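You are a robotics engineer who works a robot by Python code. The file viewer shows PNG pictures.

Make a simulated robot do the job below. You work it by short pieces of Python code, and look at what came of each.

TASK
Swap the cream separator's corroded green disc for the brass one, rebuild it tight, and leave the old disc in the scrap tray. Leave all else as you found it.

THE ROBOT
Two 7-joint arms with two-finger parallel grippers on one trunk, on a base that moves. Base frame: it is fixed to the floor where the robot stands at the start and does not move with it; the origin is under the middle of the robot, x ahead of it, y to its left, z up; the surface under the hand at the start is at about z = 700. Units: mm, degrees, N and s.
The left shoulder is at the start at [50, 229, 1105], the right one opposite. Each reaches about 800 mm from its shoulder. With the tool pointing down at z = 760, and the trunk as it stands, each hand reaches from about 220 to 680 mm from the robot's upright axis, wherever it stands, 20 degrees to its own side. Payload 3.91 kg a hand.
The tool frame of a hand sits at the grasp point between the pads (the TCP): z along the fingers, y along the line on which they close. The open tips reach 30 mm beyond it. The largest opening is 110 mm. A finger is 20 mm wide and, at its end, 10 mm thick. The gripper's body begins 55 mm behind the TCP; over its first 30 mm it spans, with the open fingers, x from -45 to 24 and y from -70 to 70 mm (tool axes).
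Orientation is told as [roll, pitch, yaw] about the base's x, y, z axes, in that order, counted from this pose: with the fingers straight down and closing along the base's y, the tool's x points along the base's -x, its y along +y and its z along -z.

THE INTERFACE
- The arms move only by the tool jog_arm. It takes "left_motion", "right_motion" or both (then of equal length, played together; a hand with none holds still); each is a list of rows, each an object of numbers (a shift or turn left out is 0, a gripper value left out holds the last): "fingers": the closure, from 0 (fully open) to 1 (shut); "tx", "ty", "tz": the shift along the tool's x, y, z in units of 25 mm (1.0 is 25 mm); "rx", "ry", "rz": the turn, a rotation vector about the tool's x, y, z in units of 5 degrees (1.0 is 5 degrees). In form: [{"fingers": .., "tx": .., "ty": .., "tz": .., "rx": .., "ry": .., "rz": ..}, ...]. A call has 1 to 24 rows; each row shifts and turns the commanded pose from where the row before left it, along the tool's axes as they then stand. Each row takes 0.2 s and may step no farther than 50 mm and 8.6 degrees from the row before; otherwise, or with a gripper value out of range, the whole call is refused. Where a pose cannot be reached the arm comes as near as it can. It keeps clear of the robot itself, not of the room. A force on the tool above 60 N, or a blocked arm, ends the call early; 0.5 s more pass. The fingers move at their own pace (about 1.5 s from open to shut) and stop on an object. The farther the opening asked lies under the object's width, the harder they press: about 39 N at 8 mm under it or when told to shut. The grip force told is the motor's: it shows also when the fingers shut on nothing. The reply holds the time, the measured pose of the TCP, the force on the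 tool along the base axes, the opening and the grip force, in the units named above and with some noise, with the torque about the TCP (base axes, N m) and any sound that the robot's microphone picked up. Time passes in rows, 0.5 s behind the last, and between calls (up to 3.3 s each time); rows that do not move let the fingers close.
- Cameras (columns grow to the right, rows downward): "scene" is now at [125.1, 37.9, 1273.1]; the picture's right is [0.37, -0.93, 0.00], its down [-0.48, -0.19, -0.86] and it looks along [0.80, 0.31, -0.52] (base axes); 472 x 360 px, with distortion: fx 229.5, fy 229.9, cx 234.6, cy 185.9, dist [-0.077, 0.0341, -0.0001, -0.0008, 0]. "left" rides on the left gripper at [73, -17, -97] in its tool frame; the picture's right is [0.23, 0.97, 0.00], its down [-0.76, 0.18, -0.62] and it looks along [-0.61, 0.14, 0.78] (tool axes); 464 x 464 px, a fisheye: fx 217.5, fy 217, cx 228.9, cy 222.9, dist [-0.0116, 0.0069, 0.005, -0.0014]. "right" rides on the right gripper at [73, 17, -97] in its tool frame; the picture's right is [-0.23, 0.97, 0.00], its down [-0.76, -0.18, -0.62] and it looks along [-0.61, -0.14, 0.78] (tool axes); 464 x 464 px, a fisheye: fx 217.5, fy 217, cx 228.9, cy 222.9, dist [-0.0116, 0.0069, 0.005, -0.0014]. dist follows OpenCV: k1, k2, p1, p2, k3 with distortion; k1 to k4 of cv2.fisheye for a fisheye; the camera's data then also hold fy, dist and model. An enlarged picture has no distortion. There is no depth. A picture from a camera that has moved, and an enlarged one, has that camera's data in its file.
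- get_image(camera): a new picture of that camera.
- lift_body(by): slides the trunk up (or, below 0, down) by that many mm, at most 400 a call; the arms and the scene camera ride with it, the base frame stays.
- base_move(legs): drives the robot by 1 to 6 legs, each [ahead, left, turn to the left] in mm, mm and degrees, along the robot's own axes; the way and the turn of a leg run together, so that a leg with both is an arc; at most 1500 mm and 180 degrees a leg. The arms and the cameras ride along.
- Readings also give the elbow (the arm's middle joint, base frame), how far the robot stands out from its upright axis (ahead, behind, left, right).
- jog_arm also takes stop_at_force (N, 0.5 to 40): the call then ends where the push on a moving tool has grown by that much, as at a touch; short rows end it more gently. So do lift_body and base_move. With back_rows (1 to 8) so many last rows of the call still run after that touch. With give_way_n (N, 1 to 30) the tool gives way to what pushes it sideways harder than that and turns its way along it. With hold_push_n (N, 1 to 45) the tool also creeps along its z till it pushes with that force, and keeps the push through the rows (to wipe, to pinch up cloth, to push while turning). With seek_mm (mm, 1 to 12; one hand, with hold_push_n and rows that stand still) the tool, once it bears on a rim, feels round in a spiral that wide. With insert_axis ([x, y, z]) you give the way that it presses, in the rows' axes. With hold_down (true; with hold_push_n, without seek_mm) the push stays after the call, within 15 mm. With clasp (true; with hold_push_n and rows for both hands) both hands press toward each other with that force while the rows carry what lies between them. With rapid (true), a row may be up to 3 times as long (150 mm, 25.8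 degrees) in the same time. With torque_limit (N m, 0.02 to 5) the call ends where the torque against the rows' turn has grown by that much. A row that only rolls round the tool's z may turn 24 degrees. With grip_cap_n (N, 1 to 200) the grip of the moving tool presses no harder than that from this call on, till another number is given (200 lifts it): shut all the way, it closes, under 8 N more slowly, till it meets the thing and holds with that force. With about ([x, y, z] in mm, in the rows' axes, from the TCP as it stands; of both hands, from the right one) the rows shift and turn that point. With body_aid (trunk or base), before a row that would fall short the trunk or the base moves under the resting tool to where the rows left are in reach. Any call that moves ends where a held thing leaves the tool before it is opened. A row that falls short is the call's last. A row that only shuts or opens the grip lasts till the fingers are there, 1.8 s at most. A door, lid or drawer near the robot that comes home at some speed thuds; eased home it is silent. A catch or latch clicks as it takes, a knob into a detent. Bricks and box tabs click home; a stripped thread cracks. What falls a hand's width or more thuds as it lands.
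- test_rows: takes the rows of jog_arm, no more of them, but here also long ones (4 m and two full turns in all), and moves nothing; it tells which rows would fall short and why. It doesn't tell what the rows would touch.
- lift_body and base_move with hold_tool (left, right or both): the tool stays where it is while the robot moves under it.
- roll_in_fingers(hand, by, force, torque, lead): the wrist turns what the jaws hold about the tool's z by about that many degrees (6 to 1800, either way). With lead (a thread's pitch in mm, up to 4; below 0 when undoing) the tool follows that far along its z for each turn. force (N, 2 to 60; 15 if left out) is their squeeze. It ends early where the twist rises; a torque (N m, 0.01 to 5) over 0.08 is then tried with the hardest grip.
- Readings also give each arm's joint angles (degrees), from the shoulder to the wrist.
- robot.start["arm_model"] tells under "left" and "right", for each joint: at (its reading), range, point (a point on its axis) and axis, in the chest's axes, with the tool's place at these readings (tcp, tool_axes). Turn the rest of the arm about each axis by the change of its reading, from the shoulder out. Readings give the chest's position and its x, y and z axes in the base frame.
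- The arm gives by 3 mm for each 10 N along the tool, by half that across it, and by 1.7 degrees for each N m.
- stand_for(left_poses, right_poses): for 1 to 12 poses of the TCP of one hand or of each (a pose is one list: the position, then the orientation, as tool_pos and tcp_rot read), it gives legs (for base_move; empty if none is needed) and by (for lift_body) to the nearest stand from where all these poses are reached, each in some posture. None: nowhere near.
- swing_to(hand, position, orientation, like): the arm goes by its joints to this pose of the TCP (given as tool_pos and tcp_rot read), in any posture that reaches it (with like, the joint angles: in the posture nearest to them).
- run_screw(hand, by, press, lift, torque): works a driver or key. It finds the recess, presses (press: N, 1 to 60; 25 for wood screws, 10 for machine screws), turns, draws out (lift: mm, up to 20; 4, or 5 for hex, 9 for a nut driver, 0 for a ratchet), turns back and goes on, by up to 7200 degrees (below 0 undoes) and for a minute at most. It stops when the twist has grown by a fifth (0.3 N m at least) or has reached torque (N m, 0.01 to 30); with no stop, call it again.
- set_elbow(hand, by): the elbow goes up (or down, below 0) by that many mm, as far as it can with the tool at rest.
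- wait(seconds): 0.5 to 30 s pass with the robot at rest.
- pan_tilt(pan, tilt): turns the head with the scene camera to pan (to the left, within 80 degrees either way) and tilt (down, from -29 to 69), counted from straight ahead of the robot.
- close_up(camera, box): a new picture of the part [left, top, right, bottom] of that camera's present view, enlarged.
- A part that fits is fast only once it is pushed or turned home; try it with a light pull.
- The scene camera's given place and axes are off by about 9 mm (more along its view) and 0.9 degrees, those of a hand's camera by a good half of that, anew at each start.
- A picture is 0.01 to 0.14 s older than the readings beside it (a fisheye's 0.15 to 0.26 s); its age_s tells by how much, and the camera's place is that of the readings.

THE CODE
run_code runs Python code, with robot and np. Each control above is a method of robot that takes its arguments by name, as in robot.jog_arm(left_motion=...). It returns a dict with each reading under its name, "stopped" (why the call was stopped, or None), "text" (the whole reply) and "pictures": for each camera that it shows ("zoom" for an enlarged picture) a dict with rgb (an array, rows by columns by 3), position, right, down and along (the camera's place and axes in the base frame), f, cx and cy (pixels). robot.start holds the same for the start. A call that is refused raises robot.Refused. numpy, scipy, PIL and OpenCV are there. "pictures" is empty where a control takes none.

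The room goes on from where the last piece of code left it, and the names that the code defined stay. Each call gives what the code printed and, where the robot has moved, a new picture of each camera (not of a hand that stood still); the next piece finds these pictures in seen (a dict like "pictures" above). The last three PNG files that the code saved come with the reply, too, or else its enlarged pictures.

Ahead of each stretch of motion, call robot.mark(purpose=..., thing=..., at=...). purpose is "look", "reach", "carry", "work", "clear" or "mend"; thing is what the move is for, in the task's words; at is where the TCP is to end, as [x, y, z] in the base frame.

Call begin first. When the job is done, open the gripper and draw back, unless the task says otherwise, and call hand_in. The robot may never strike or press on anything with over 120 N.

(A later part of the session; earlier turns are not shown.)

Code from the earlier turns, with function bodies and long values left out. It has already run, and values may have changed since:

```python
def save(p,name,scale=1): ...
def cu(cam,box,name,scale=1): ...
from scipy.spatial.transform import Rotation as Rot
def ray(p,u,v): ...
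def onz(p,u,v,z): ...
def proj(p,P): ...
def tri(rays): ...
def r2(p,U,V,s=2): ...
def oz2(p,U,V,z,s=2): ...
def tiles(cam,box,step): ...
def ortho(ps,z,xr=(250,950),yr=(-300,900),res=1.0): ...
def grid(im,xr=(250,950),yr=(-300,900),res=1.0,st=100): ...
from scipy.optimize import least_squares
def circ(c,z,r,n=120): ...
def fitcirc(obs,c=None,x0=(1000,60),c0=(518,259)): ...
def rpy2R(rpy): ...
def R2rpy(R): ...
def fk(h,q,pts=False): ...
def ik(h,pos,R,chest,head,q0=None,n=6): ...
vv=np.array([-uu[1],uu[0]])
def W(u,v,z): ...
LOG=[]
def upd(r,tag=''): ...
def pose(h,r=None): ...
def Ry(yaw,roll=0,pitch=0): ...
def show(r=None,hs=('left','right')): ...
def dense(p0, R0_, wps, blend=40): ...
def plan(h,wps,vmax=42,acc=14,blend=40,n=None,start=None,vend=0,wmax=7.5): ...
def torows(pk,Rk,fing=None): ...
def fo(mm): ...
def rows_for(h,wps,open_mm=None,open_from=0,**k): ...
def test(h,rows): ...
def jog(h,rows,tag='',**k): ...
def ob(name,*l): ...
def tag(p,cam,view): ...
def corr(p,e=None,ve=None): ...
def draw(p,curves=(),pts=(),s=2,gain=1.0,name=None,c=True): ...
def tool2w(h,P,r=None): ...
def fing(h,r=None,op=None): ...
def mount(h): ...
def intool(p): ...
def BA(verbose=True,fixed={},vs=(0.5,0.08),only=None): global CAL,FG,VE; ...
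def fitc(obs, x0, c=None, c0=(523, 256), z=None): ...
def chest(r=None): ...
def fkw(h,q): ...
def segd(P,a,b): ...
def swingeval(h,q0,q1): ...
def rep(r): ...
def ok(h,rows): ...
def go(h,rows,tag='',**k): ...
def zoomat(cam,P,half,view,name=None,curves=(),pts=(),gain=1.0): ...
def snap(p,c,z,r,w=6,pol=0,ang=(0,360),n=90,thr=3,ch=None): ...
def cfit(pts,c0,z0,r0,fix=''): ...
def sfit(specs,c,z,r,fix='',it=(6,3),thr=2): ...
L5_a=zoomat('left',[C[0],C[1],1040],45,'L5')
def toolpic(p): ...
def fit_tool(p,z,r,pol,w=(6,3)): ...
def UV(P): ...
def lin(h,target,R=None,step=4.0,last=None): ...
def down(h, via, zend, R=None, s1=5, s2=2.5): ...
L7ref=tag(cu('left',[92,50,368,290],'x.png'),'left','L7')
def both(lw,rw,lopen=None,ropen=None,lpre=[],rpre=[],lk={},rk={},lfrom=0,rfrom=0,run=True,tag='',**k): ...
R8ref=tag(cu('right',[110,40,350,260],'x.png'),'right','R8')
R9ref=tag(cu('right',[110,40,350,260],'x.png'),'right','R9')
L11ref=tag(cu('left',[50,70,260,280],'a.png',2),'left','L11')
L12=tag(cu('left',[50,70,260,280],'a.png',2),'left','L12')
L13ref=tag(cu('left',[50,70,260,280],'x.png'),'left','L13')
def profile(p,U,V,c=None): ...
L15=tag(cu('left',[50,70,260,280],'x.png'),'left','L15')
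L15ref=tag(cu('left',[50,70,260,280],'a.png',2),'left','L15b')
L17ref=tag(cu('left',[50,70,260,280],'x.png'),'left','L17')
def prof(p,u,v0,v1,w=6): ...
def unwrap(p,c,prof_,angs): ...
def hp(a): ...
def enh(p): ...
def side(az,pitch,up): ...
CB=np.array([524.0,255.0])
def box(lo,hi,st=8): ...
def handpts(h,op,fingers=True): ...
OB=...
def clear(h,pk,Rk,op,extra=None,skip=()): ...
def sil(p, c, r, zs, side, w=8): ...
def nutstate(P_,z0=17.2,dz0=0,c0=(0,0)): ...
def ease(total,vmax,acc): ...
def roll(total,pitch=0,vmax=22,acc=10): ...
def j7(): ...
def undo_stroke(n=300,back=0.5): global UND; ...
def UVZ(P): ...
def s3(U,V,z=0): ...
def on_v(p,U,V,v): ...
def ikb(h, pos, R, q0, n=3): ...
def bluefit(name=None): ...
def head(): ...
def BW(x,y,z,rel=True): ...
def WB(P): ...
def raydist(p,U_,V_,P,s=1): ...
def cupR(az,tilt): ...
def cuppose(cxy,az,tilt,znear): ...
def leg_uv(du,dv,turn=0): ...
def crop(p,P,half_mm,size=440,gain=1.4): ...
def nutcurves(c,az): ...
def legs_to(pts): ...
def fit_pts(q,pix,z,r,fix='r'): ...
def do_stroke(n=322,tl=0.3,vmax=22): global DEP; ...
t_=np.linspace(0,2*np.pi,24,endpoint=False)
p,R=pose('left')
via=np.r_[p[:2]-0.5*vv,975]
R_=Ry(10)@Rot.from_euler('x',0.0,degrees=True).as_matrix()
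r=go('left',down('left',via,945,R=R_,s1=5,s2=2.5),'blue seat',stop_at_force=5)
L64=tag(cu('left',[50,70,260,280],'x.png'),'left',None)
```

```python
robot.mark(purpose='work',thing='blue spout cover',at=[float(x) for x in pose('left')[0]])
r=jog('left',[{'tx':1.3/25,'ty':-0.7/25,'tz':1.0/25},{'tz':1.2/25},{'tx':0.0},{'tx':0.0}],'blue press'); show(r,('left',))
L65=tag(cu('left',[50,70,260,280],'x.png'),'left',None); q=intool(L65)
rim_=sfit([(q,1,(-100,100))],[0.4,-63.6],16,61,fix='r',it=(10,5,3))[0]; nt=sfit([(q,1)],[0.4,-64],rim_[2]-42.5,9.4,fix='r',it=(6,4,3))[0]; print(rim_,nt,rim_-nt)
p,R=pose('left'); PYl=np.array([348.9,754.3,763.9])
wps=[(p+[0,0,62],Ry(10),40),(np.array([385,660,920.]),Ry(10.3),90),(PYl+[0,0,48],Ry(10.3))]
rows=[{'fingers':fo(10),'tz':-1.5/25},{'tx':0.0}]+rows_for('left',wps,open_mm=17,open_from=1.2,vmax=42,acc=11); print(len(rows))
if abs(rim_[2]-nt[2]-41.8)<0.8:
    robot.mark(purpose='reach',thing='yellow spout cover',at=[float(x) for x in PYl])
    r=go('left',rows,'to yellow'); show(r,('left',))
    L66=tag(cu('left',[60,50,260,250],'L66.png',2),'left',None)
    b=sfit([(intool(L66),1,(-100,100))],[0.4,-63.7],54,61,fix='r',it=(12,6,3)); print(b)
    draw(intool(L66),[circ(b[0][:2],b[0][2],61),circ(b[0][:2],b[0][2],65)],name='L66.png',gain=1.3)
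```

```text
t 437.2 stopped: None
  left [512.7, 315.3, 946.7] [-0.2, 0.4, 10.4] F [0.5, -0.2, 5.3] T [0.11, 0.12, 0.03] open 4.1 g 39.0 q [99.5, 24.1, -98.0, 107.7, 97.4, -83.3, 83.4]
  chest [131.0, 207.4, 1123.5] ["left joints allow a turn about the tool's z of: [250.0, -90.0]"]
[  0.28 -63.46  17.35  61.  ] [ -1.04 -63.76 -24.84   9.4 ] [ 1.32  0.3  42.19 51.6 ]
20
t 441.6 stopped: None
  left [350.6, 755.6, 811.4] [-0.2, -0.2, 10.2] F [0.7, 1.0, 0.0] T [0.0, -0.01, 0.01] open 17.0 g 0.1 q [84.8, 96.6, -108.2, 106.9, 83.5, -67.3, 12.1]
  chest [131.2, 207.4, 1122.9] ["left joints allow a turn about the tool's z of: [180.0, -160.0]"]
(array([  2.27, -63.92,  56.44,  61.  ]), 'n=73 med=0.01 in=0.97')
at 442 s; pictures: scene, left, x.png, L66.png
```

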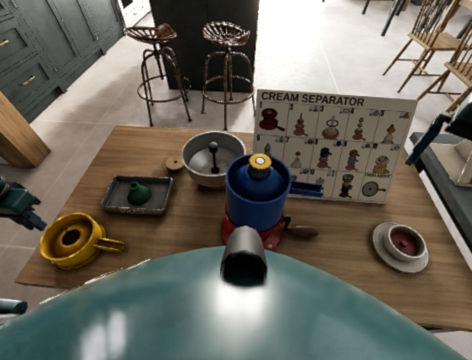

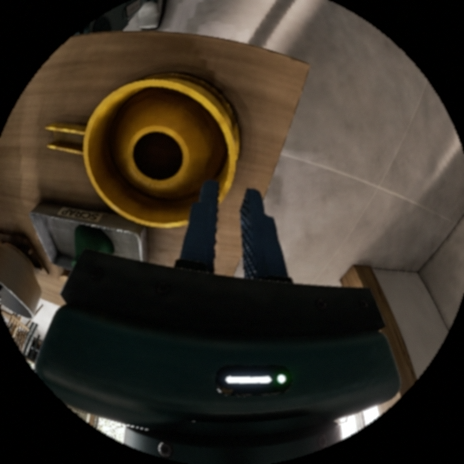

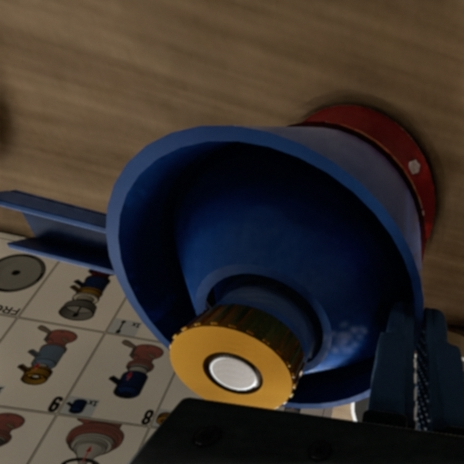

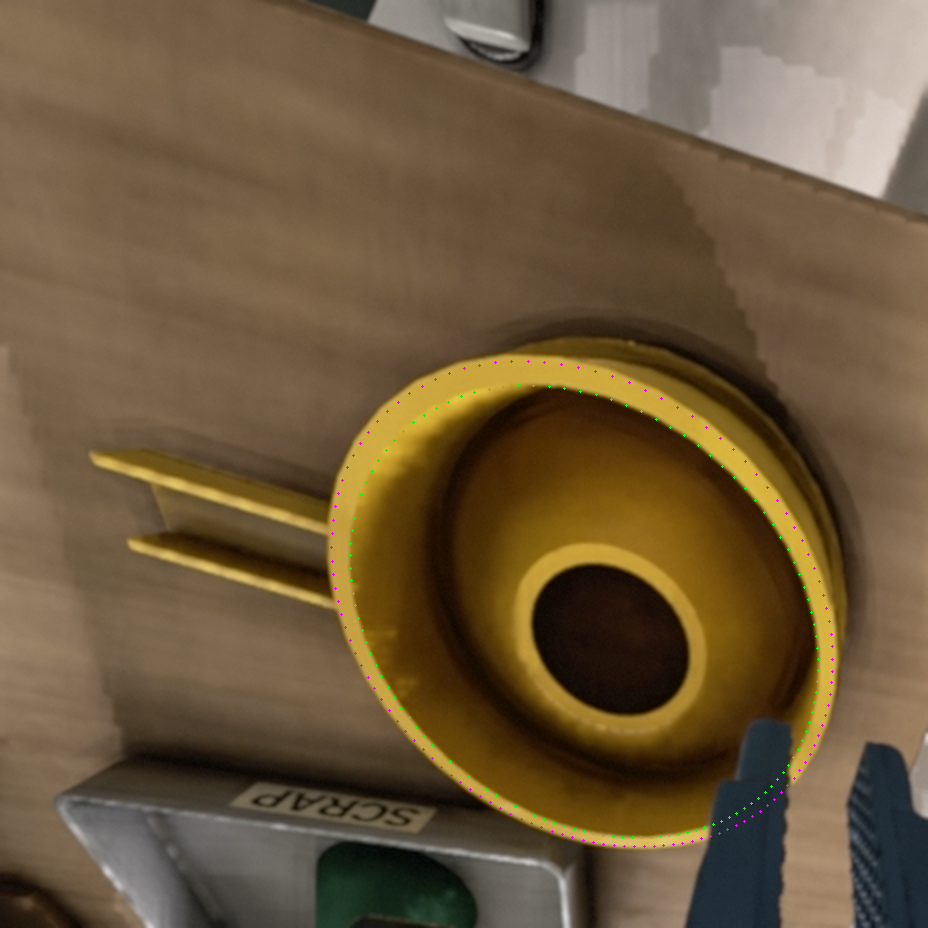

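```python
p,R=pose('left'); via=p+R@np.array([1.4,-0.2,18.0])
r=go('left',down('left',via,763.9,R=Ry(10.3),s1=6,s2=5),'yellow down2',stop_at_force=4); show(r,('left',))
def yfit(name='x.png'):
    P_=tag(cu('left',[40,60,260,280],name,2 if name!='x.png' else 1),'left',None)
    b=sfit([(intool(P_),1,(-100,100))],[0.4,-63.7],6.5,61,fix='r',it=(10,5,3)); print('yellow in hand',b); return b[0],P_
b,_=yfit()
if not r['stopped'] and abs(b[1]+63.7)<2.5 and abs(b[0])<3:
    r=jog('left',[{'fingers':1.0},{'tx':0.0}],'yellow pinch2',grip_cap_n=200); show(r,('left',)); b,L67=yfit('yl.png')
for nm in ('L11ref','L10','L12','L13ref'):
    print(nm,globals()[nm]['position'],sfit([(intool(globals()[nm]),1,(-100,100))],[0.4,-63.7],6.5,61,fix='r',it=(10,5,3)))
```

```text
t 444.0 stopped: None
  left [349.0, 754.8, 762.5] [0.0, -0.3, 10.2] F [-0.2, 0.1, 0.6] T [-0.01, 0.01, -0.01] open 17.0 g 0.0 q [79.8, 92.3, -112.4, 103.0, 82.3, -58.0, 13.5]
  chest [131.2, 207.5, 1122.9] ["left joints allow a turn about the tool's z of: [180.0, -150.0]"]
yellow in hand (array([  1.4 , -64.06,   9.93,  61.  ]), 'n=77 med=0.12 in=0.99')
t 445.0 stopped: None
  left [349.0, 754.8, 762.6] [0.0, -0.3, 10.2] F [-0.5, 0.5, 0.7] T [-0.02, 0.02, -0.01] open 4.2 g 38.9 q [79.8, 92.3, -112.4, 102.9, 82.3, -58.0, 13.5]
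  chest [131.2, 207.4, 1122.9] ["left joints allow a turn about the tool's z of: [180.0, -150.0]"]
yellow in hand (array([  0.53, -64.02,   8.25,  61.  ]), 'n=70 med=0.06 in=0.94')
L11ref [ 445.1  286.7 1081.3] (array([  0.36, -63.71,   6.16,  61.  ]), 'n=68 med=0.06 in=0.97')
L10 [ 445.2  285.9 1138.2] (array([  0.44, -62.11,   7.44,  61.  ]), 'n=9 med=0.10 in=1.00')
L12 [ 443.7  286.4 1154.5] (array([  0.23, -63.78,   6.43,  61.  ]), 'n=70 med=0.06 in=0.96')
L13ref [281.4 725.2 861. ] (array([  1.01, -63.79,   8.22,  61.  ]), 'n=72 med=0.06 in=0.99')
at 445 s; pictures: scene, left, x.png, yl.png
```

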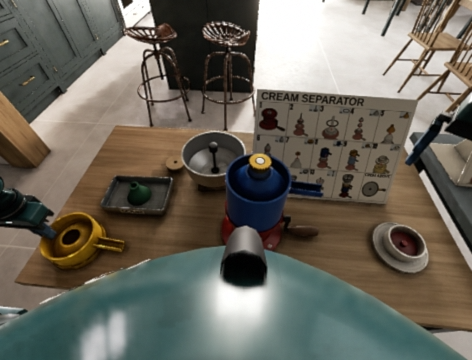

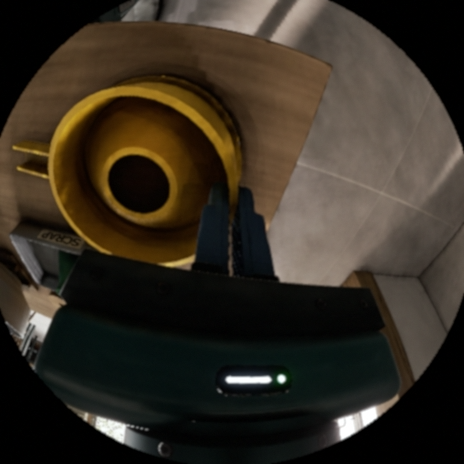

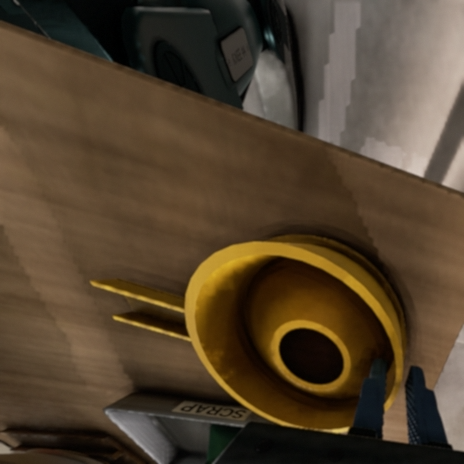

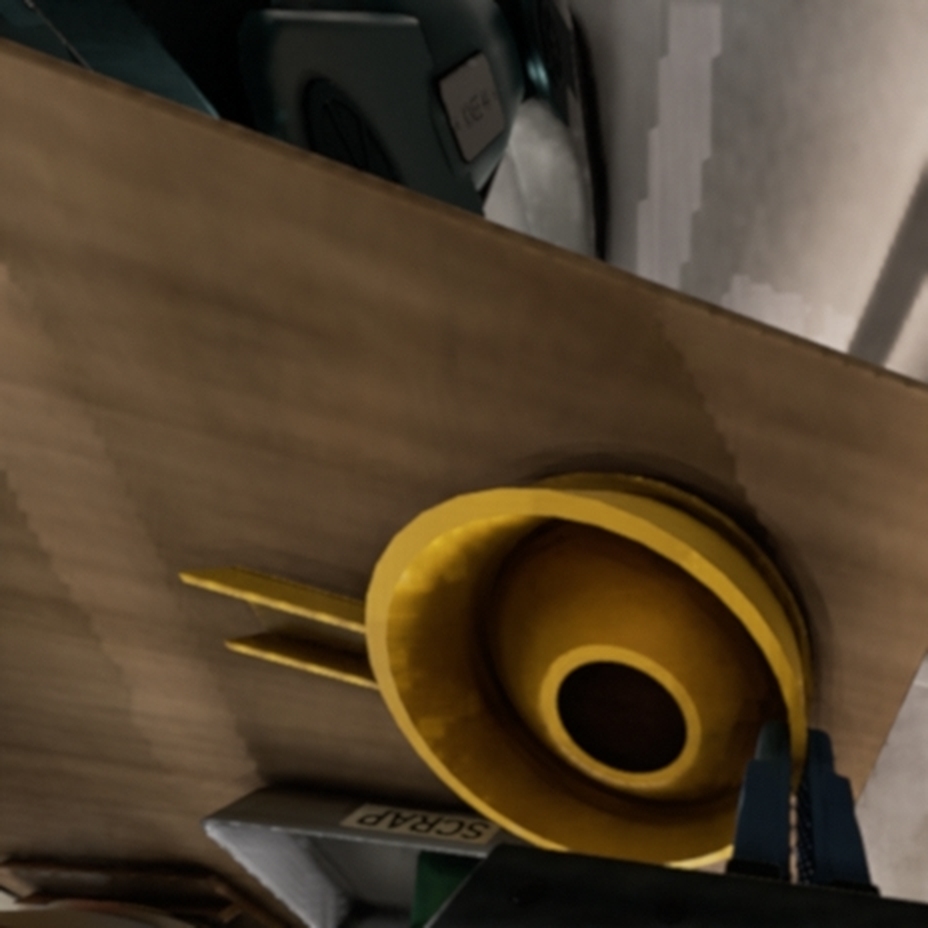

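```python
OB.pop('yellow',None); OB.update({'blue':(CB,66,821,931),'bsp':(CB-100*vv,40,850,890)})
yelx=np.concatenate([np.stack([r_*np.cos(t_),-63.7+r_*np.sin(t_),np.full(24,z)],1) for z,r_ in ((7,66),(55,71),(65,71))]+[np.array([[x,y,z] for x in(-10,10) for y in np.linspace(-130,-202,7) for z in (30,68)])])
TY=np.r_[CB+63.7*vv,985.]; p,R=pose('left')
wps=[(np.array([365,735,900.]),Ry(10.3),90),(np.array([465,470,1078.]),Ry(10.3),90),(TY+[0,0,88],Ry(10.3),35),(TY+[0,0,40],Ry(10.3))]
pk,Rk,pr=plan('left',wps,vmax=38,acc=8); print(len(pk))
i_=[i for i,x in enumerate(pk) if np.linalg.norm(x[:2]-TY[:2])>5]
cl=clear('left',pk[i_],Rk[i_],4,extra=yelx); print(cl); print(np.round([np.r_[UVZ(x)-[0,63.7,64]] for x in pk])[-9:])
if min(v[0] for k,v in cl.items() if k!='table')>15:
    robot.mark(purpose='carry',thing='yellow spout cover',at=[float(x) for x in TY])
    r=go('left',rows_for('left',wps,vmax=38,acc=8),'yellow carry back'); show(r,('left',))
    b,L68=yfit('yl.png')
    S65=zoomat('scene',np.array([524,255,965.]),62,None,name='S65.png')
```

```text
23
{'spindle': (27, 15), 'nut': (25, 14), 'table': (-5, 0)}
[[ -24.  175.  996.]
 [ -19.  140. 1006.]
 [ -13.  103. 1011.]
 [  -8.   66. 1011.]
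 [  -4.   31. 1010.]
 [  -1.    6.  998.]
 [   0.   -0.  979.]
 [   0.   -0.  966.]
 [   0.   -0.  961.]]
t 449.7 stopped: None
  left [514.5, 318.1, 1025.7] [0.3, 0.2, 10.3] F [-0.7, 0.5, -2.0] T [0.1, 0.01, 0.06] open 4.2 g 39.2 q [104.4, 23.8, -88.1, 104.3, 104.9, -94.6, 81.9]
  chest [130.9, 208.1, 1113.9] ["left joints allow a turn about the tool's z of: [250.0, -90.0]"]
yellow in hand (array([  0.49, -63.99,   8.57,  61.  ]), 'n=69 med=0.10 in=0.90')
at 450 s; pictures: scene, left, yl.png, S65.png
```

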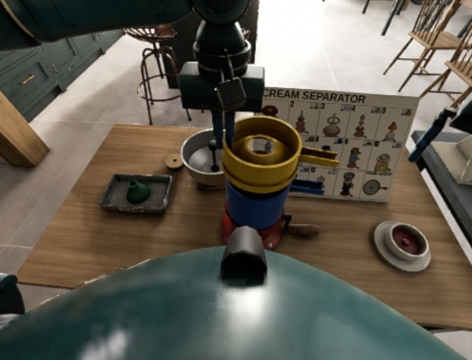

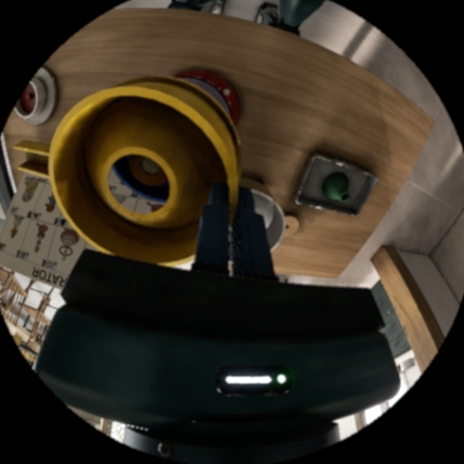

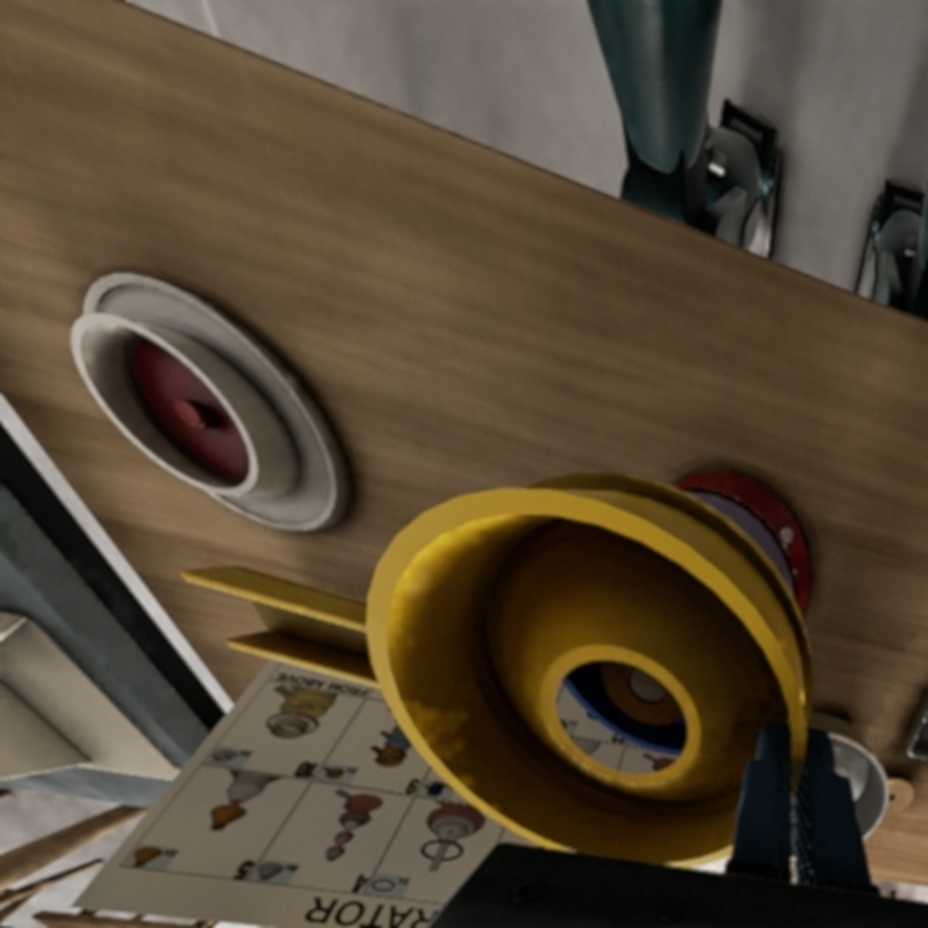

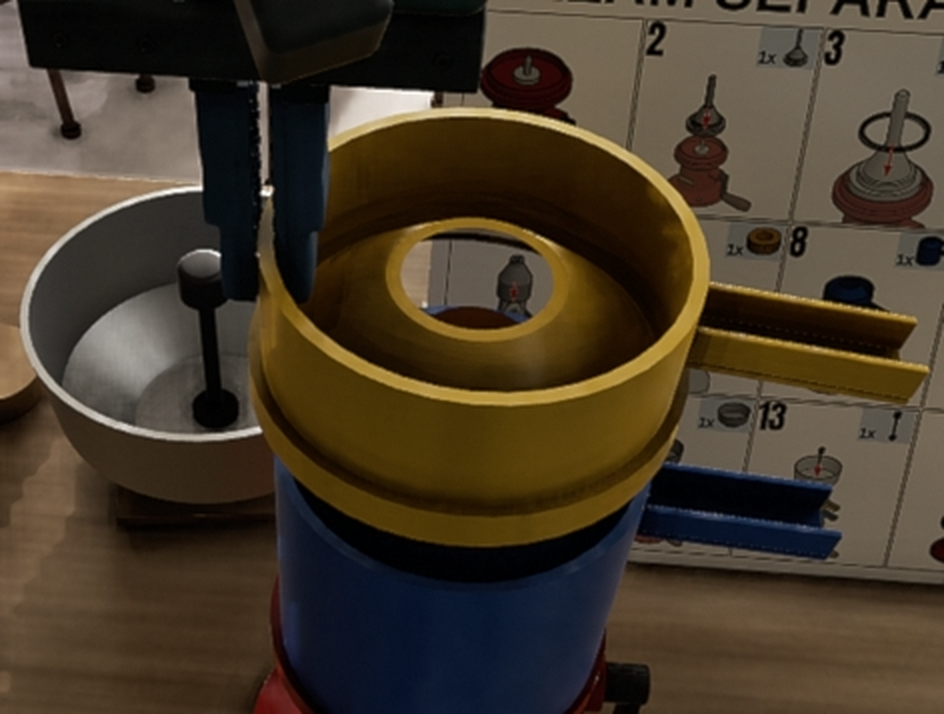

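```python
L69=tag(cu('left',[95,135,185,225],'L69.png',2),'left',None); q=intool(L69)
p,R=pose('left'); cc=R.T@(np.r_[CB,974]-p); print(cc)
nt=sfit([(q,1)],[cc[0],cc[1]-1],cc[2]+1.5,9.4,fix='r',it=(14,6,3)); print(nt)
for nm,P_ in (('L11ref',L11ref),('L12',L12),('L68',L68),('L69',L69)):
    z0=16 if nm in('L11ref','L12') else 18.5
    print(nm,'hole',sfit([(intool(P_),1)],[0.4,-63.7],z0+4,22.3,fix='r',it=(12,6,3)))
print('ref nut',sfit([(intool(L11ref),1)],[-1,-64],11.5,9.4,fix='r',it=(8,5,3)))
draw(q,[circ(nt[0][:2],nt[0][2],9.4),circ(nt[0][:2],nt[0][2],19)],name='L69.png',gain=1.6)
save(L11ref,'ref.png',2)
```

```text
[  1.76 -64.05  51.37]
(array([ -1.24, -65.98,  60.15,   9.4 ]), 'n=50 med=0.09 in=0.98')
L11ref hole (array([  2.23, -62.59,  17.19,  22.3 ]), 'n=59 med=0.09 in=0.97')
L12 hole (array([  1.94, -62.76,  17.71,  22.3 ]), 'n=56 med=0.10 in=0.98')
L68 hole (array([  1.62, -63.37,  20.96,  22.3 ]), 'n=72 med=0.15 in=0.99')
L69 hole (array([  2.73, -62.41,  18.95,  22.3 ]), 'n=67 med=0.03 in=1.00')
ref nut (array([ -0.36, -63.33,  12.87,   9.4 ]), 'n=90 med=0.01 in=1.00')
at 450 s; pictures: L69.png, ref.png
```

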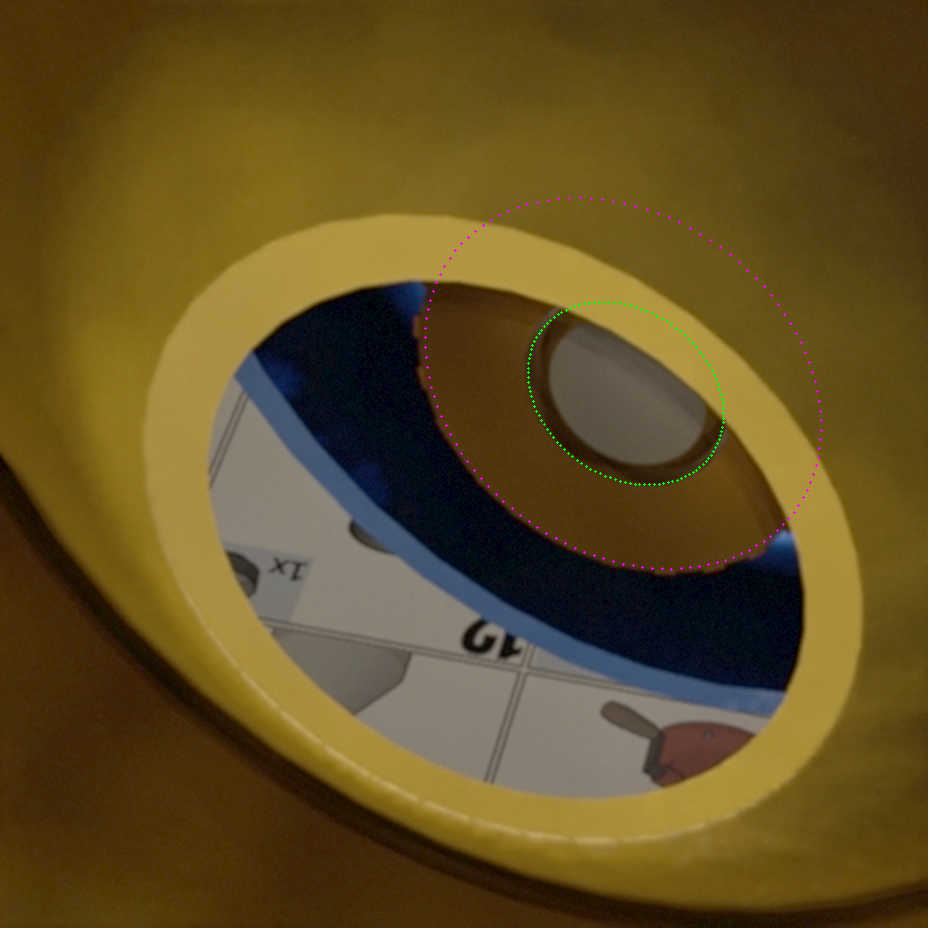

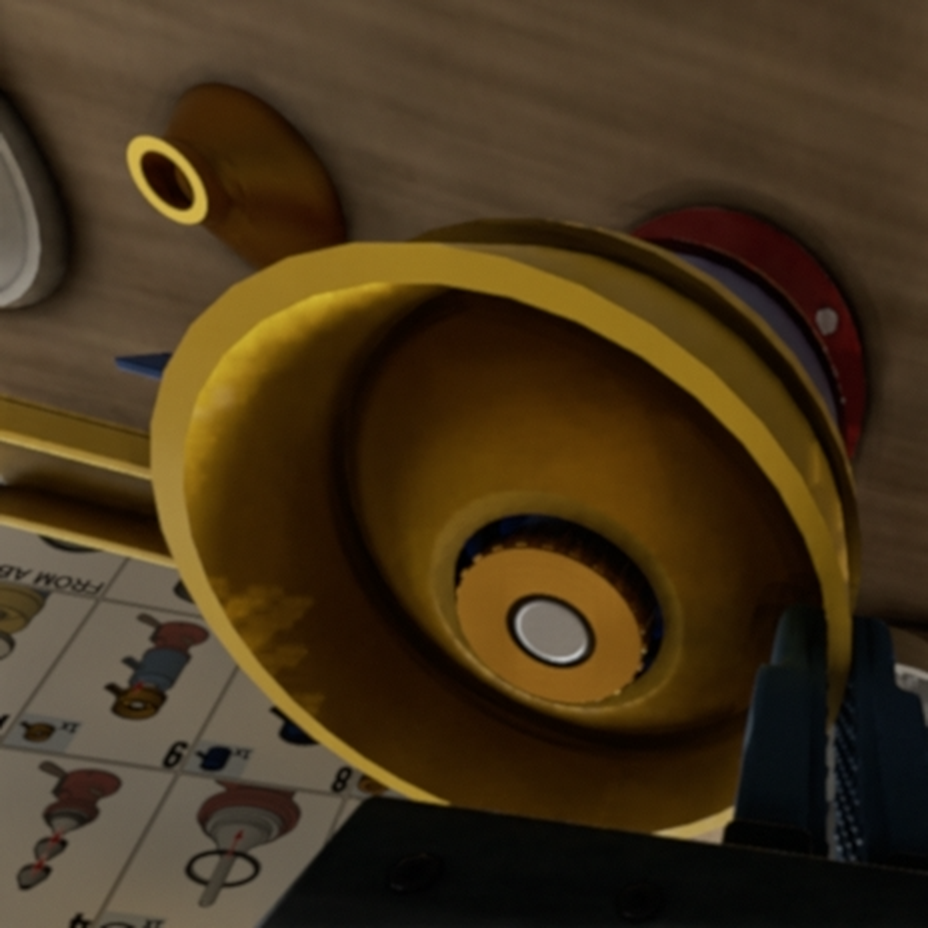

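```python
def fit5(q,c,z,r,ang=(-130,130),pol=1,w=5):
    pts=snap(q,c,z,r,w=w,pol=pol,ang=ang,n=160,thr=2)
    RR=[ray(corr(p_),u,v) for p_,u,v in pts]; o=np.array([a for a,b in RR]); d=np.array([b for a,b in RR])
    def res(x):
        n=Rot.from_rotvec(np.radians([x[3],x[4],0])).apply([0,0,1.]); t=((x[:3]-o)@n)/(d@n); P=o+t[:,None]*d
        return np.linalg.norm(P-x[:3],axis=1)-r
    s=least_squares(res,[c[0],c[1],z,0,0],loss='cauchy',f_scale=0.25); return s.x,round(float(np.median(abs(s.fun))),2),len(pts)
for nm,P_,z in (('L11ref',L11ref,6.2),('L12',L12,6.4),('L13ref',L13ref,8.2),('L67',L67,8.3),('L68',L68,8.5)):
    print(nm,fit5(intool(P_),[0.4,-63.8],z,61,w=4))
```

```text
L11ref (array([  0.38, -63.72,   6.31,   0.1 ,   0.3 ]), 0.06, 119)
L12 (array([  0.23, -63.82,   6.65,   0.14,   0.29]), 0.06, 115)
L13ref (array([  1.01, -63.79,   8.31,   0.05,   0.23]), 0.05, 123)
L67 (array([  0.57, -63.99,   8.48,   0.12,   0.49]), 0.08, 122)
L68 (array([  0.61, -63.98,   8.59,  -0.06,   0.63]), 0.07, 115)
at 450 s; pictures: none, as the robot has not moved
```

```python
p,R=pose('left'); via=p+R@np.array([1.5,-0.6,14.0])
r=go('left',down('left',via,982.5,R=Ry(10.3),s1=4,s2=2.5),'yellow seat',stop_at_force=5); show(r,('left',))
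def ycheck():
    P_=tag(cu('left',[50,70,260,280],'yl.png',2),'left',None); q=intool(P_)
    rim_=sfit([(q,1,(-100,100))],[0.5,-63.9],8.4,61,fix='r',it=(8,5,3))[0]; nt=sfit([(q,1)],[-0.2,-63.6],15,9.4,fix='r',it=(10,5,3)); print(rim_,nt,'nut-rim',(nt[0]-rim_)[:3],'ref (-0.72,0.38,6.7)'); return (nt[0]-rim_)[:3]
dy_=ycheck()
S66=zoomat('scene',np.array([524,255,930.]),62,None,name='S66.png')
```

```text
t 453.5 stopped: stopped in row 16 (left hand): the force on the tool changed by as much as was asked; the commanded pose now lies on the row's line, as far along as the tool got
  left [513.3, 316.3, 986.7] [0.0, -0.2, 10.3] F [-0.1, -0.6, 0.3] T [0.07, -0.09, 0.07] open 4.2 g 38.9 q [100.6, 24.3, -90.3, 106.7, 100.2, -91.0, 83.2]
  chest [130.8, 207.9, 1113.9] ["left joints allow a turn about the tool's z of: [250.0, -90.0]", "stopped in row 16 (left hand): the force on the tool changed by as much as was asked; the commanded pose now lies on the row's line, as far along as the tool got"]
[  0.68 -63.76   8.1   61.  ] (array([ -0.46, -63.81,  14.8 ,   9.4 ]), 'n=90 med=0.00 in=1.00') nut-rim [-1.13 -0.05  6.69] ref (-0.72,0.38,6.7)
at 454 s; pictures: scene, left, yl.png, S66.png
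```

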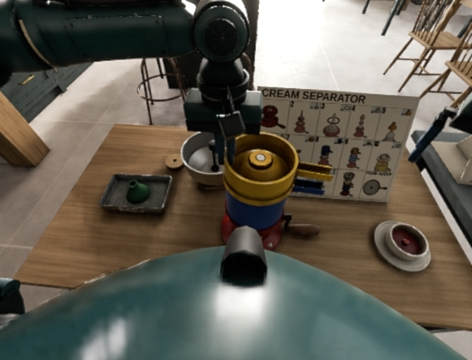

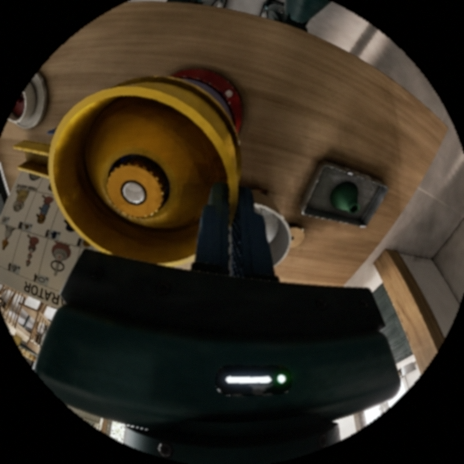

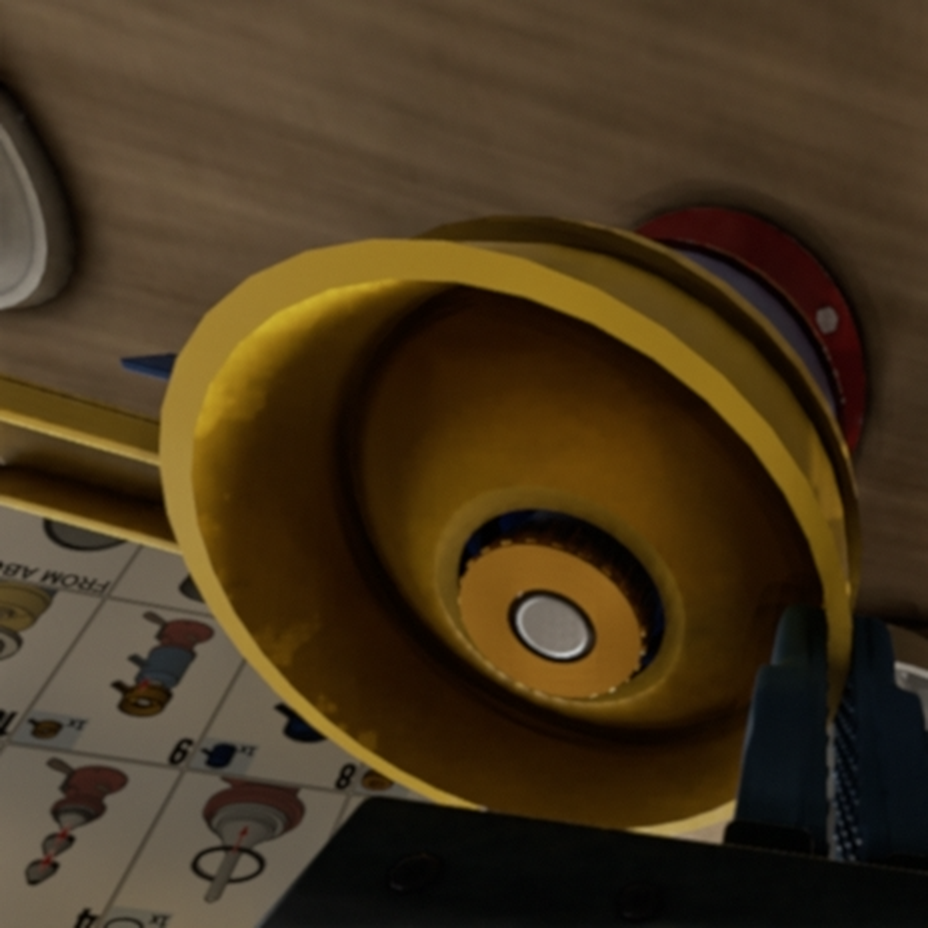

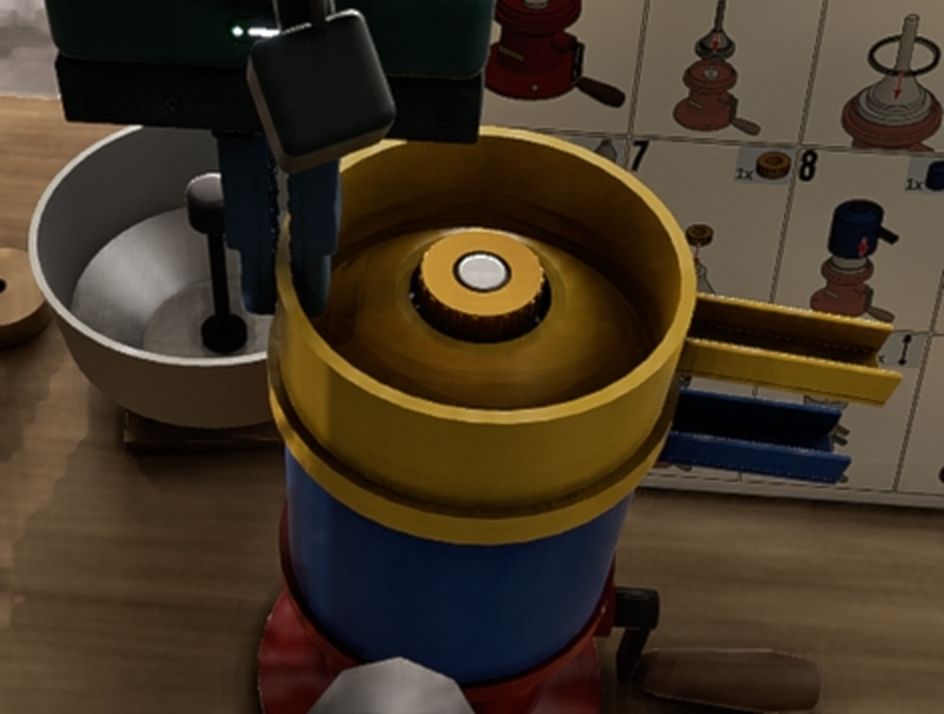

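```python
robot.mark(purpose='work',thing='yellow spout cover',at=[float(x) for x in pose('left')[0]])
r=jog('left',[{'tz':1.0/25},{'tz':0.8/25},{'tx':0.0},{'tx':0.0}],'yellow press'); show(r,('left',)); dy_=ycheck()
OB.update({'yellow':(CB,71,921,980),'ysp':(CB-100*vv,40,920,950)})
pl_,Rl_=pose('left'); PT_=np.array([680.5,407.1,829.3]); PC_=np.array([572.4,-141.8,749.1])
lw=[(pl_+[0,0,62],Ry(10),35),(np.array([660,405,1020.]),Ry(10),70),(PT_+[0,0,62],Ry(9.9))]
rw=[(PC_+[-4,14,150],Ry(2),50),(PC_+[0,0,52],Ry(10))]
lk=dict(vmax=34,acc=9); rk=dict(vmax=26,acc=7)
pk,Rk,pr=plan('left',lw,**lk); i_=[i for i,x in enumerate(pr) if x>0.9]; print(clear('left',pk[i_],Rk[i_],48))
pk,Rk,pr=plan('right',rw,**rk); print(clear('right',pk,Rk,110))
if abs(dy_[2]-6.7)<0.7:
    robot.mark(purpose='reach',thing='float chamber with float',at=[float(x) for x in PC_])
    r=both(lw,rw,lopen=48,lfrom=1.3,lpre=[{'fingers':fo(15),'tz':-1.5/25},{'tx':0.0}],lk=lk,rk=rk,tag='to chamber+plug'); show(r)
    R70=tag(cu('right',[140,70,320,250],'R70.png',2),'right',None)
    L70=tag(cu('left',[130,50,330,250],'L70.png',2),'left',None)
```

```text
t 454.4 stopped: None
  left [513.1, 316.8, 986.7] [-0.2, -0.2, 10.2] F [-0.3, -0.8, 2.9] T [0.03, 0.0, -0.04] open 4.2 g 38.9 q [100.5, 24.5, -90.3, 106.9, 100.2, -90.9, 83.1]
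  chest [130.7, 207.8, 1114.0] ["left joints allow a turn about the tool's z of: [250.0, -90.0]"]
[  0.67 -63.77   8.13  61.  ] (array([ -0.58, -64.31,  14.77,   9.4 ]), 'n=90 med=0.01 in=1.00') nut-rim [-1.25 -0.54  6.64] ref (-0.72,0.38,6.7)
{'plug': (26, 10), 'nut': (42, 0), 'yellow': (30, 1)}
{'chamber': (25, 13)}
16 ['every row is in reach']
t 458.1 stopped: None
  left [679.4, 407.0, 890.9] [0.2, 0.3, 10.2] F [-0.9, 0.3, -0.1] T [0.02, 0.03, 0.01] open 47.5 g 0.1 q [88.6, 17.4, -94.2, 62.6, 91.0, -85.6, 45.8]
  right [572.0, -139.9, 800.1] [0.1, 0.1, 9.7] F [-0.4, 0.2, -0.1] T [-0.03, 0.01, 0.0] open 109.8 g 0.0 q [66.8, 80.2, -87.1, 106.4, -99.6, 72.1, -152.6]
  chest [130.8, 208.0, 1114.1] ["left joints allow a turn about the tool's z of: [210.0, -120.0]", "right joints allow a turn about the tool's z of: [320.0, -20.0]"]
at 458 s; pictures: scene, right, left, yl.png, R70.png, L70.png
```

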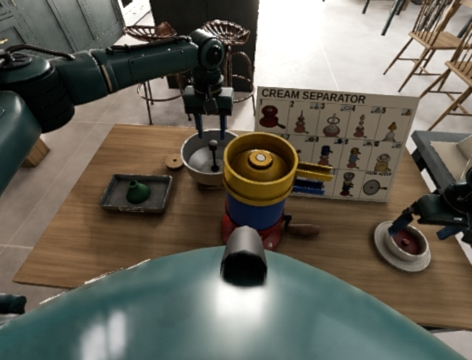

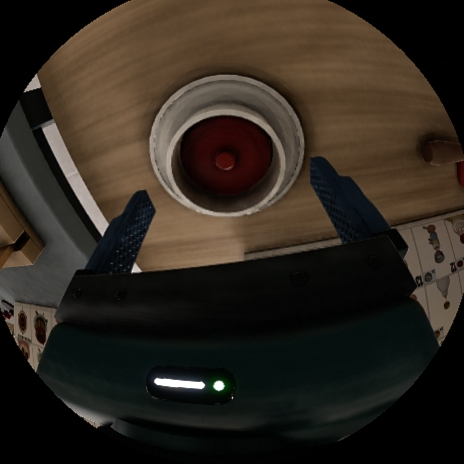

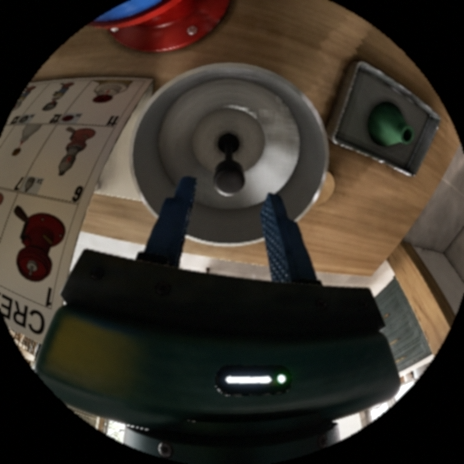

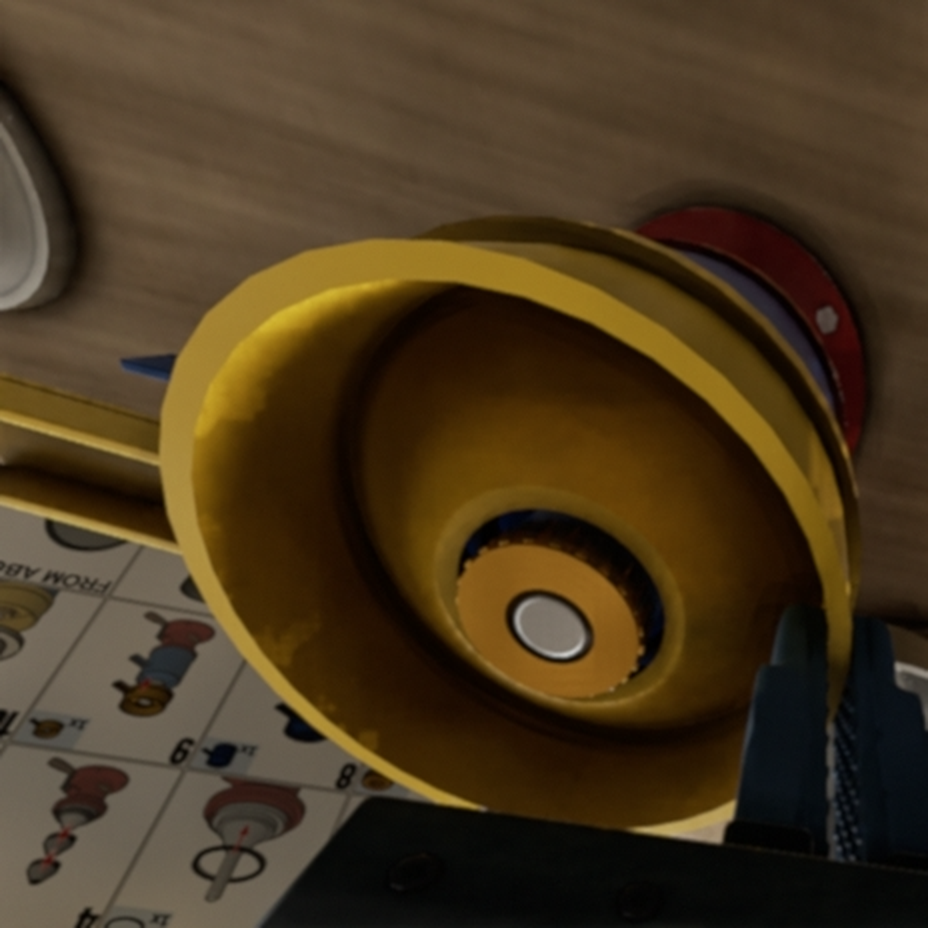

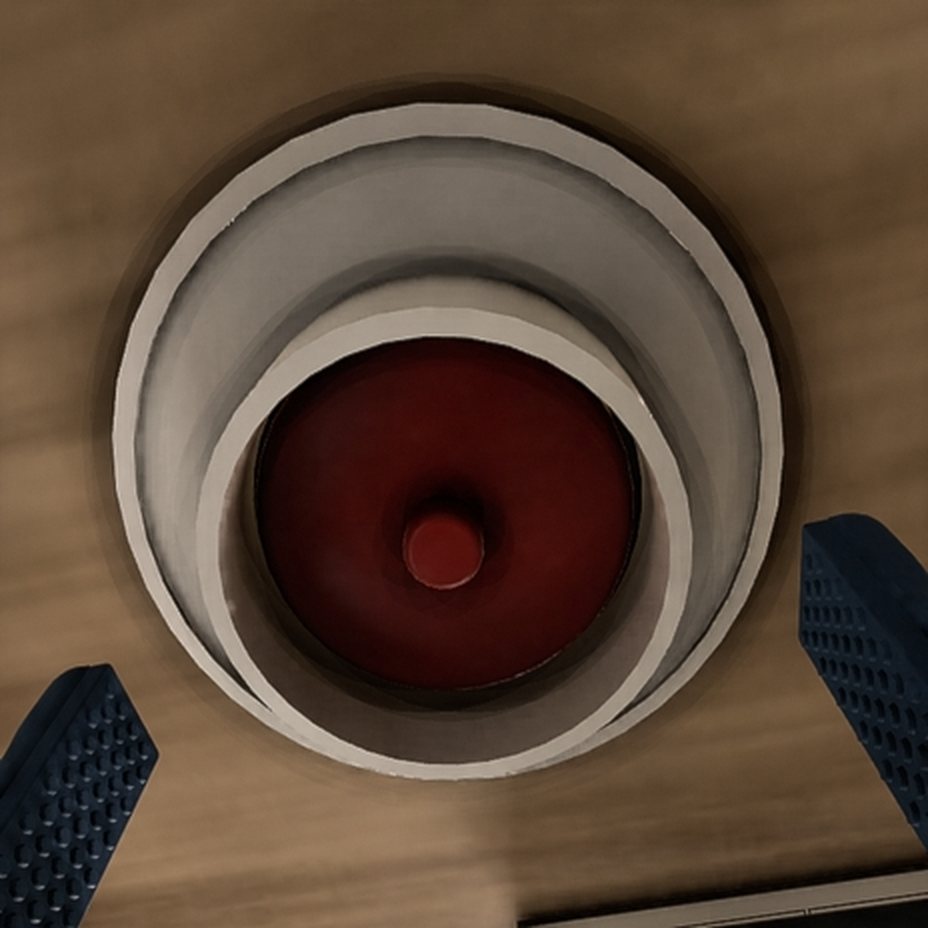

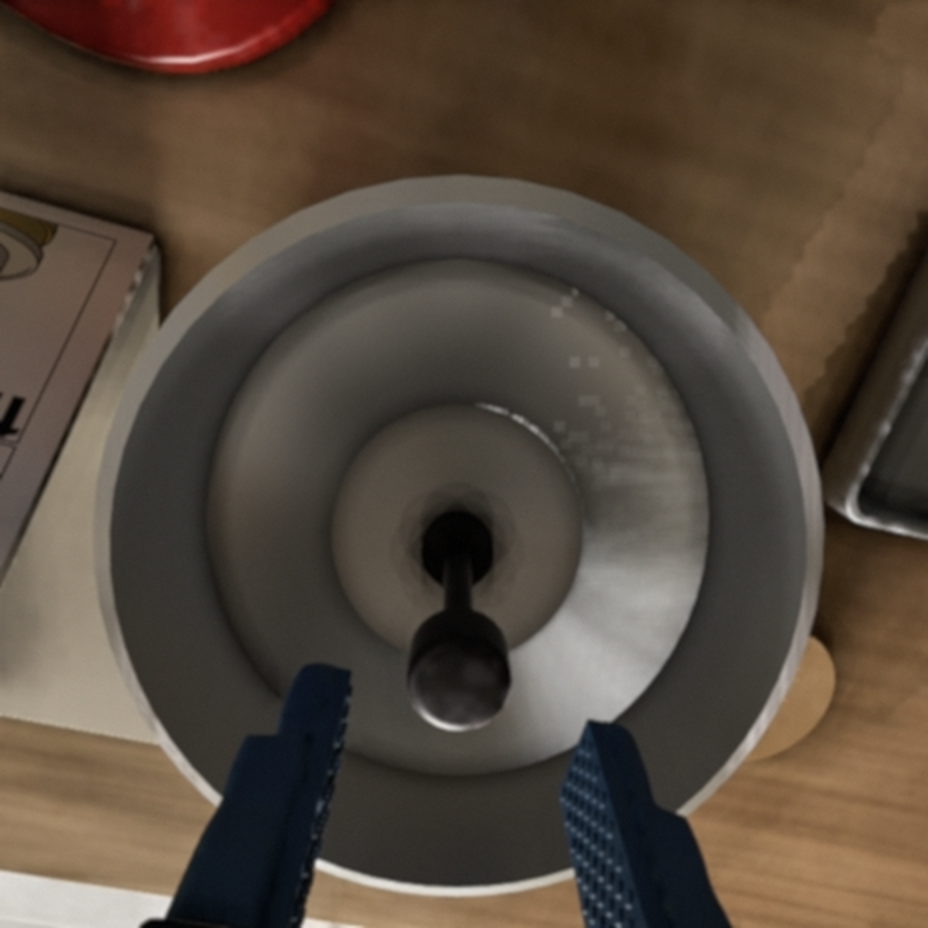

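```python
def chfit(P_,z):
    q=intool(P_)
    a=sfit([(q,1)],[0,0],z,42,fix='r',it=(10,5,3)); b=sfit([(q,-1,(-70,70))],[0,0],z+31,70,fix='rz',it=(8,5,3))
    return a,b
print('now',chfit(R70,55)); print('R8ref',R8ref['position'],chfit(R8ref,4.5)); print('R9ref',R9ref['position'],chfit(R9ref,4.5))
print('tank now',sfit([(intool(L70),-1)],[0,0],78,93,fix='r',it=(10,5,3)))
for nm in ('L5_a','L7ref','L6'):
    P_=globals()[nm]; print(nm,P_['position'],P_['rgb'].shape,P_.get('f'),sfit([(intool(P_),-1)],[0,0],16,93,fix='r',it=(10,5,3)))
save(np.hstack([R8ref['rgb'],L7ref['rgb'],L5_a['rgb']]),'ref.png',1.5)
for i in (6,7,9,10,12,13,14): print(LOG[i][0],LOG[i][1]['left_grasp_force'],LOG[i][1]['right_grasp_force'],LOG[i][1]['right_tool_pos'],LOG[i][1]['right_opening'],LOG[i][1]['left_ft_force'],LOG[i][1]['right_ft_force'])
```

```text
now ((array([-0.12, -1.63, 56.07, 42.  ]), 'n=87 med=0.01 in=1.00'), (array([ 0.47, -1.48, 86.  , 70.  ]), 'n=90 med=0.07 in=1.00'))
R8ref [ 449.5  258.9 1116.4] ((array([-0.39, -0.13,  4.38, 42.  ]), 'n=81 med=0.03 in=0.95'), (array([ 0.57, -0.15, 35.5 , 70.  ]), 'n=90 med=0.15 in=1.00'))
R9ref [ 498.7 -138.5  846.9] ((array([-0.4 , -0.13,  4.26, 42.  ]), 'n=78 med=0.02 in=0.99'), (array([ 0.56, -0.13, 35.5 , 70.  ]), 'n=90 med=0.16 in=1.00'))
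tank now (array([-1.58, -0.52, 77.53, 93.  ]), 'n=63 med=0.08 in=0.97')
Traceback (most recent call last):
  File "code168", line 8, in <module>
    P_=globals()[nm]; print(nm,P_['position'],P_['rgb'].shape,P_.get('f'),sfit([(intool(P_),-1)],[0,0],16,93,fix='r',it=(10,5,3)))
                                                                          ~~~~^^^^^^^^^^^^^^^^^^^^^^^^^^^^^^^^^^^^^^^^^^^^^^^^^^^
  File "code27", line 37, in sfit
    x,info=cfit(pts,c,z,r,fix); c,z,r=x[:2],x[2],x[3]
           ~~~~^^^^^^^^^^^^^^^
  File "code27", line 30, in cfit
    s=least_squares(res,x0,loss='cauchy',f_scale=0.3)
  File "code27", line 29, in res
    return np.r_[np.concatenate(out),(x-x0)*wt]
                 ~~~~~~~~~~~~~~^^^^^
ValueError: need at least one array to concatenate
at 458 s; pictures: none, as the robot has not moved
```

```python
for nm in ('L7ref','L6','L6d','L5_a'):
    P_=globals()[nm]
    try: print(nm,P_['position'],P_['rgb'].shape,P_.get('f'),sfit([(intool(P_),-1)],[0,0],16,93,fix='r',it=(10,5,3)))
    except Exception as ex: print(nm,'-')
save(np.hstack([R8ref['rgb'],L7ref['rgb'],L5_a['rgb']]),'ref.png',1.5)
for i in (6,7,9,10,12,13,14): print(LOG[i][0],LOG[i][1]['left_grasp_force'],LOG[i][1]['right_grasp_force'],LOG[i][1]['right_tool_pos'],LOG[i][1]['right_opening'],LOG[i][1]['left_ft_force'],LOG[i][1]['right_ft_force'])
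```

```text
L7ref [610.5 378.1 927.7] (464, 464, 3) 229.1 (array([-1.33, -0.76, 16.04, 93.  ]), 'n=61 med=0.06 in=0.92')
L6 -
L6d [ 454.3  227.5 1313.1] (464, 464, 3) 229.1 (array([-1.59, -0.79, 16.07, 93.  ]), 'n=34 med=0.06 in=0.88')
L5_a -
plug grip 39.3 0.0 [557.3, 0.9, 1159.2] 109.9 [0.2, -1.3, 0.4] [0.2, -1.3, 0.5]
plug up 38.9 0.0 [557.4, 1.1, 1159.2] 109.9 [1.0, 0.3, -3.8] [0.4, 0.8, 0.7]
tank carry 39.0 0.0 [557.5, 1.2, 1159.2] 109.9 [0.1, -0.1, -3.4] [0.7, -0.5, -0.8]
tank down 38.8 0.1 [557.4, 1.1, 1159.2] 109.9 [0.6, 0.7, -1.6] [0.1, -0.8, 0.3]
chamber grip 0.1 39.0 [523.6, 254.8, 1020.2] 91.8 [0.4, 0.3, 0.3] [0.5, -0.3, -0.1]
chamber up 0.0 38.5 [525.0, 255.9, 1069.9] 91.8 [0.8, 0.6, -0.1] [0.5, -0.5, -2.6]
chamber carry 0.0 38.7 [573.0, -143.4, 778.8] 91.8 [0.6, -0.3, 0.3] [-0.2, -0.6, -2.0]
at 458 s; pictures: none, as the robot has not moved
```

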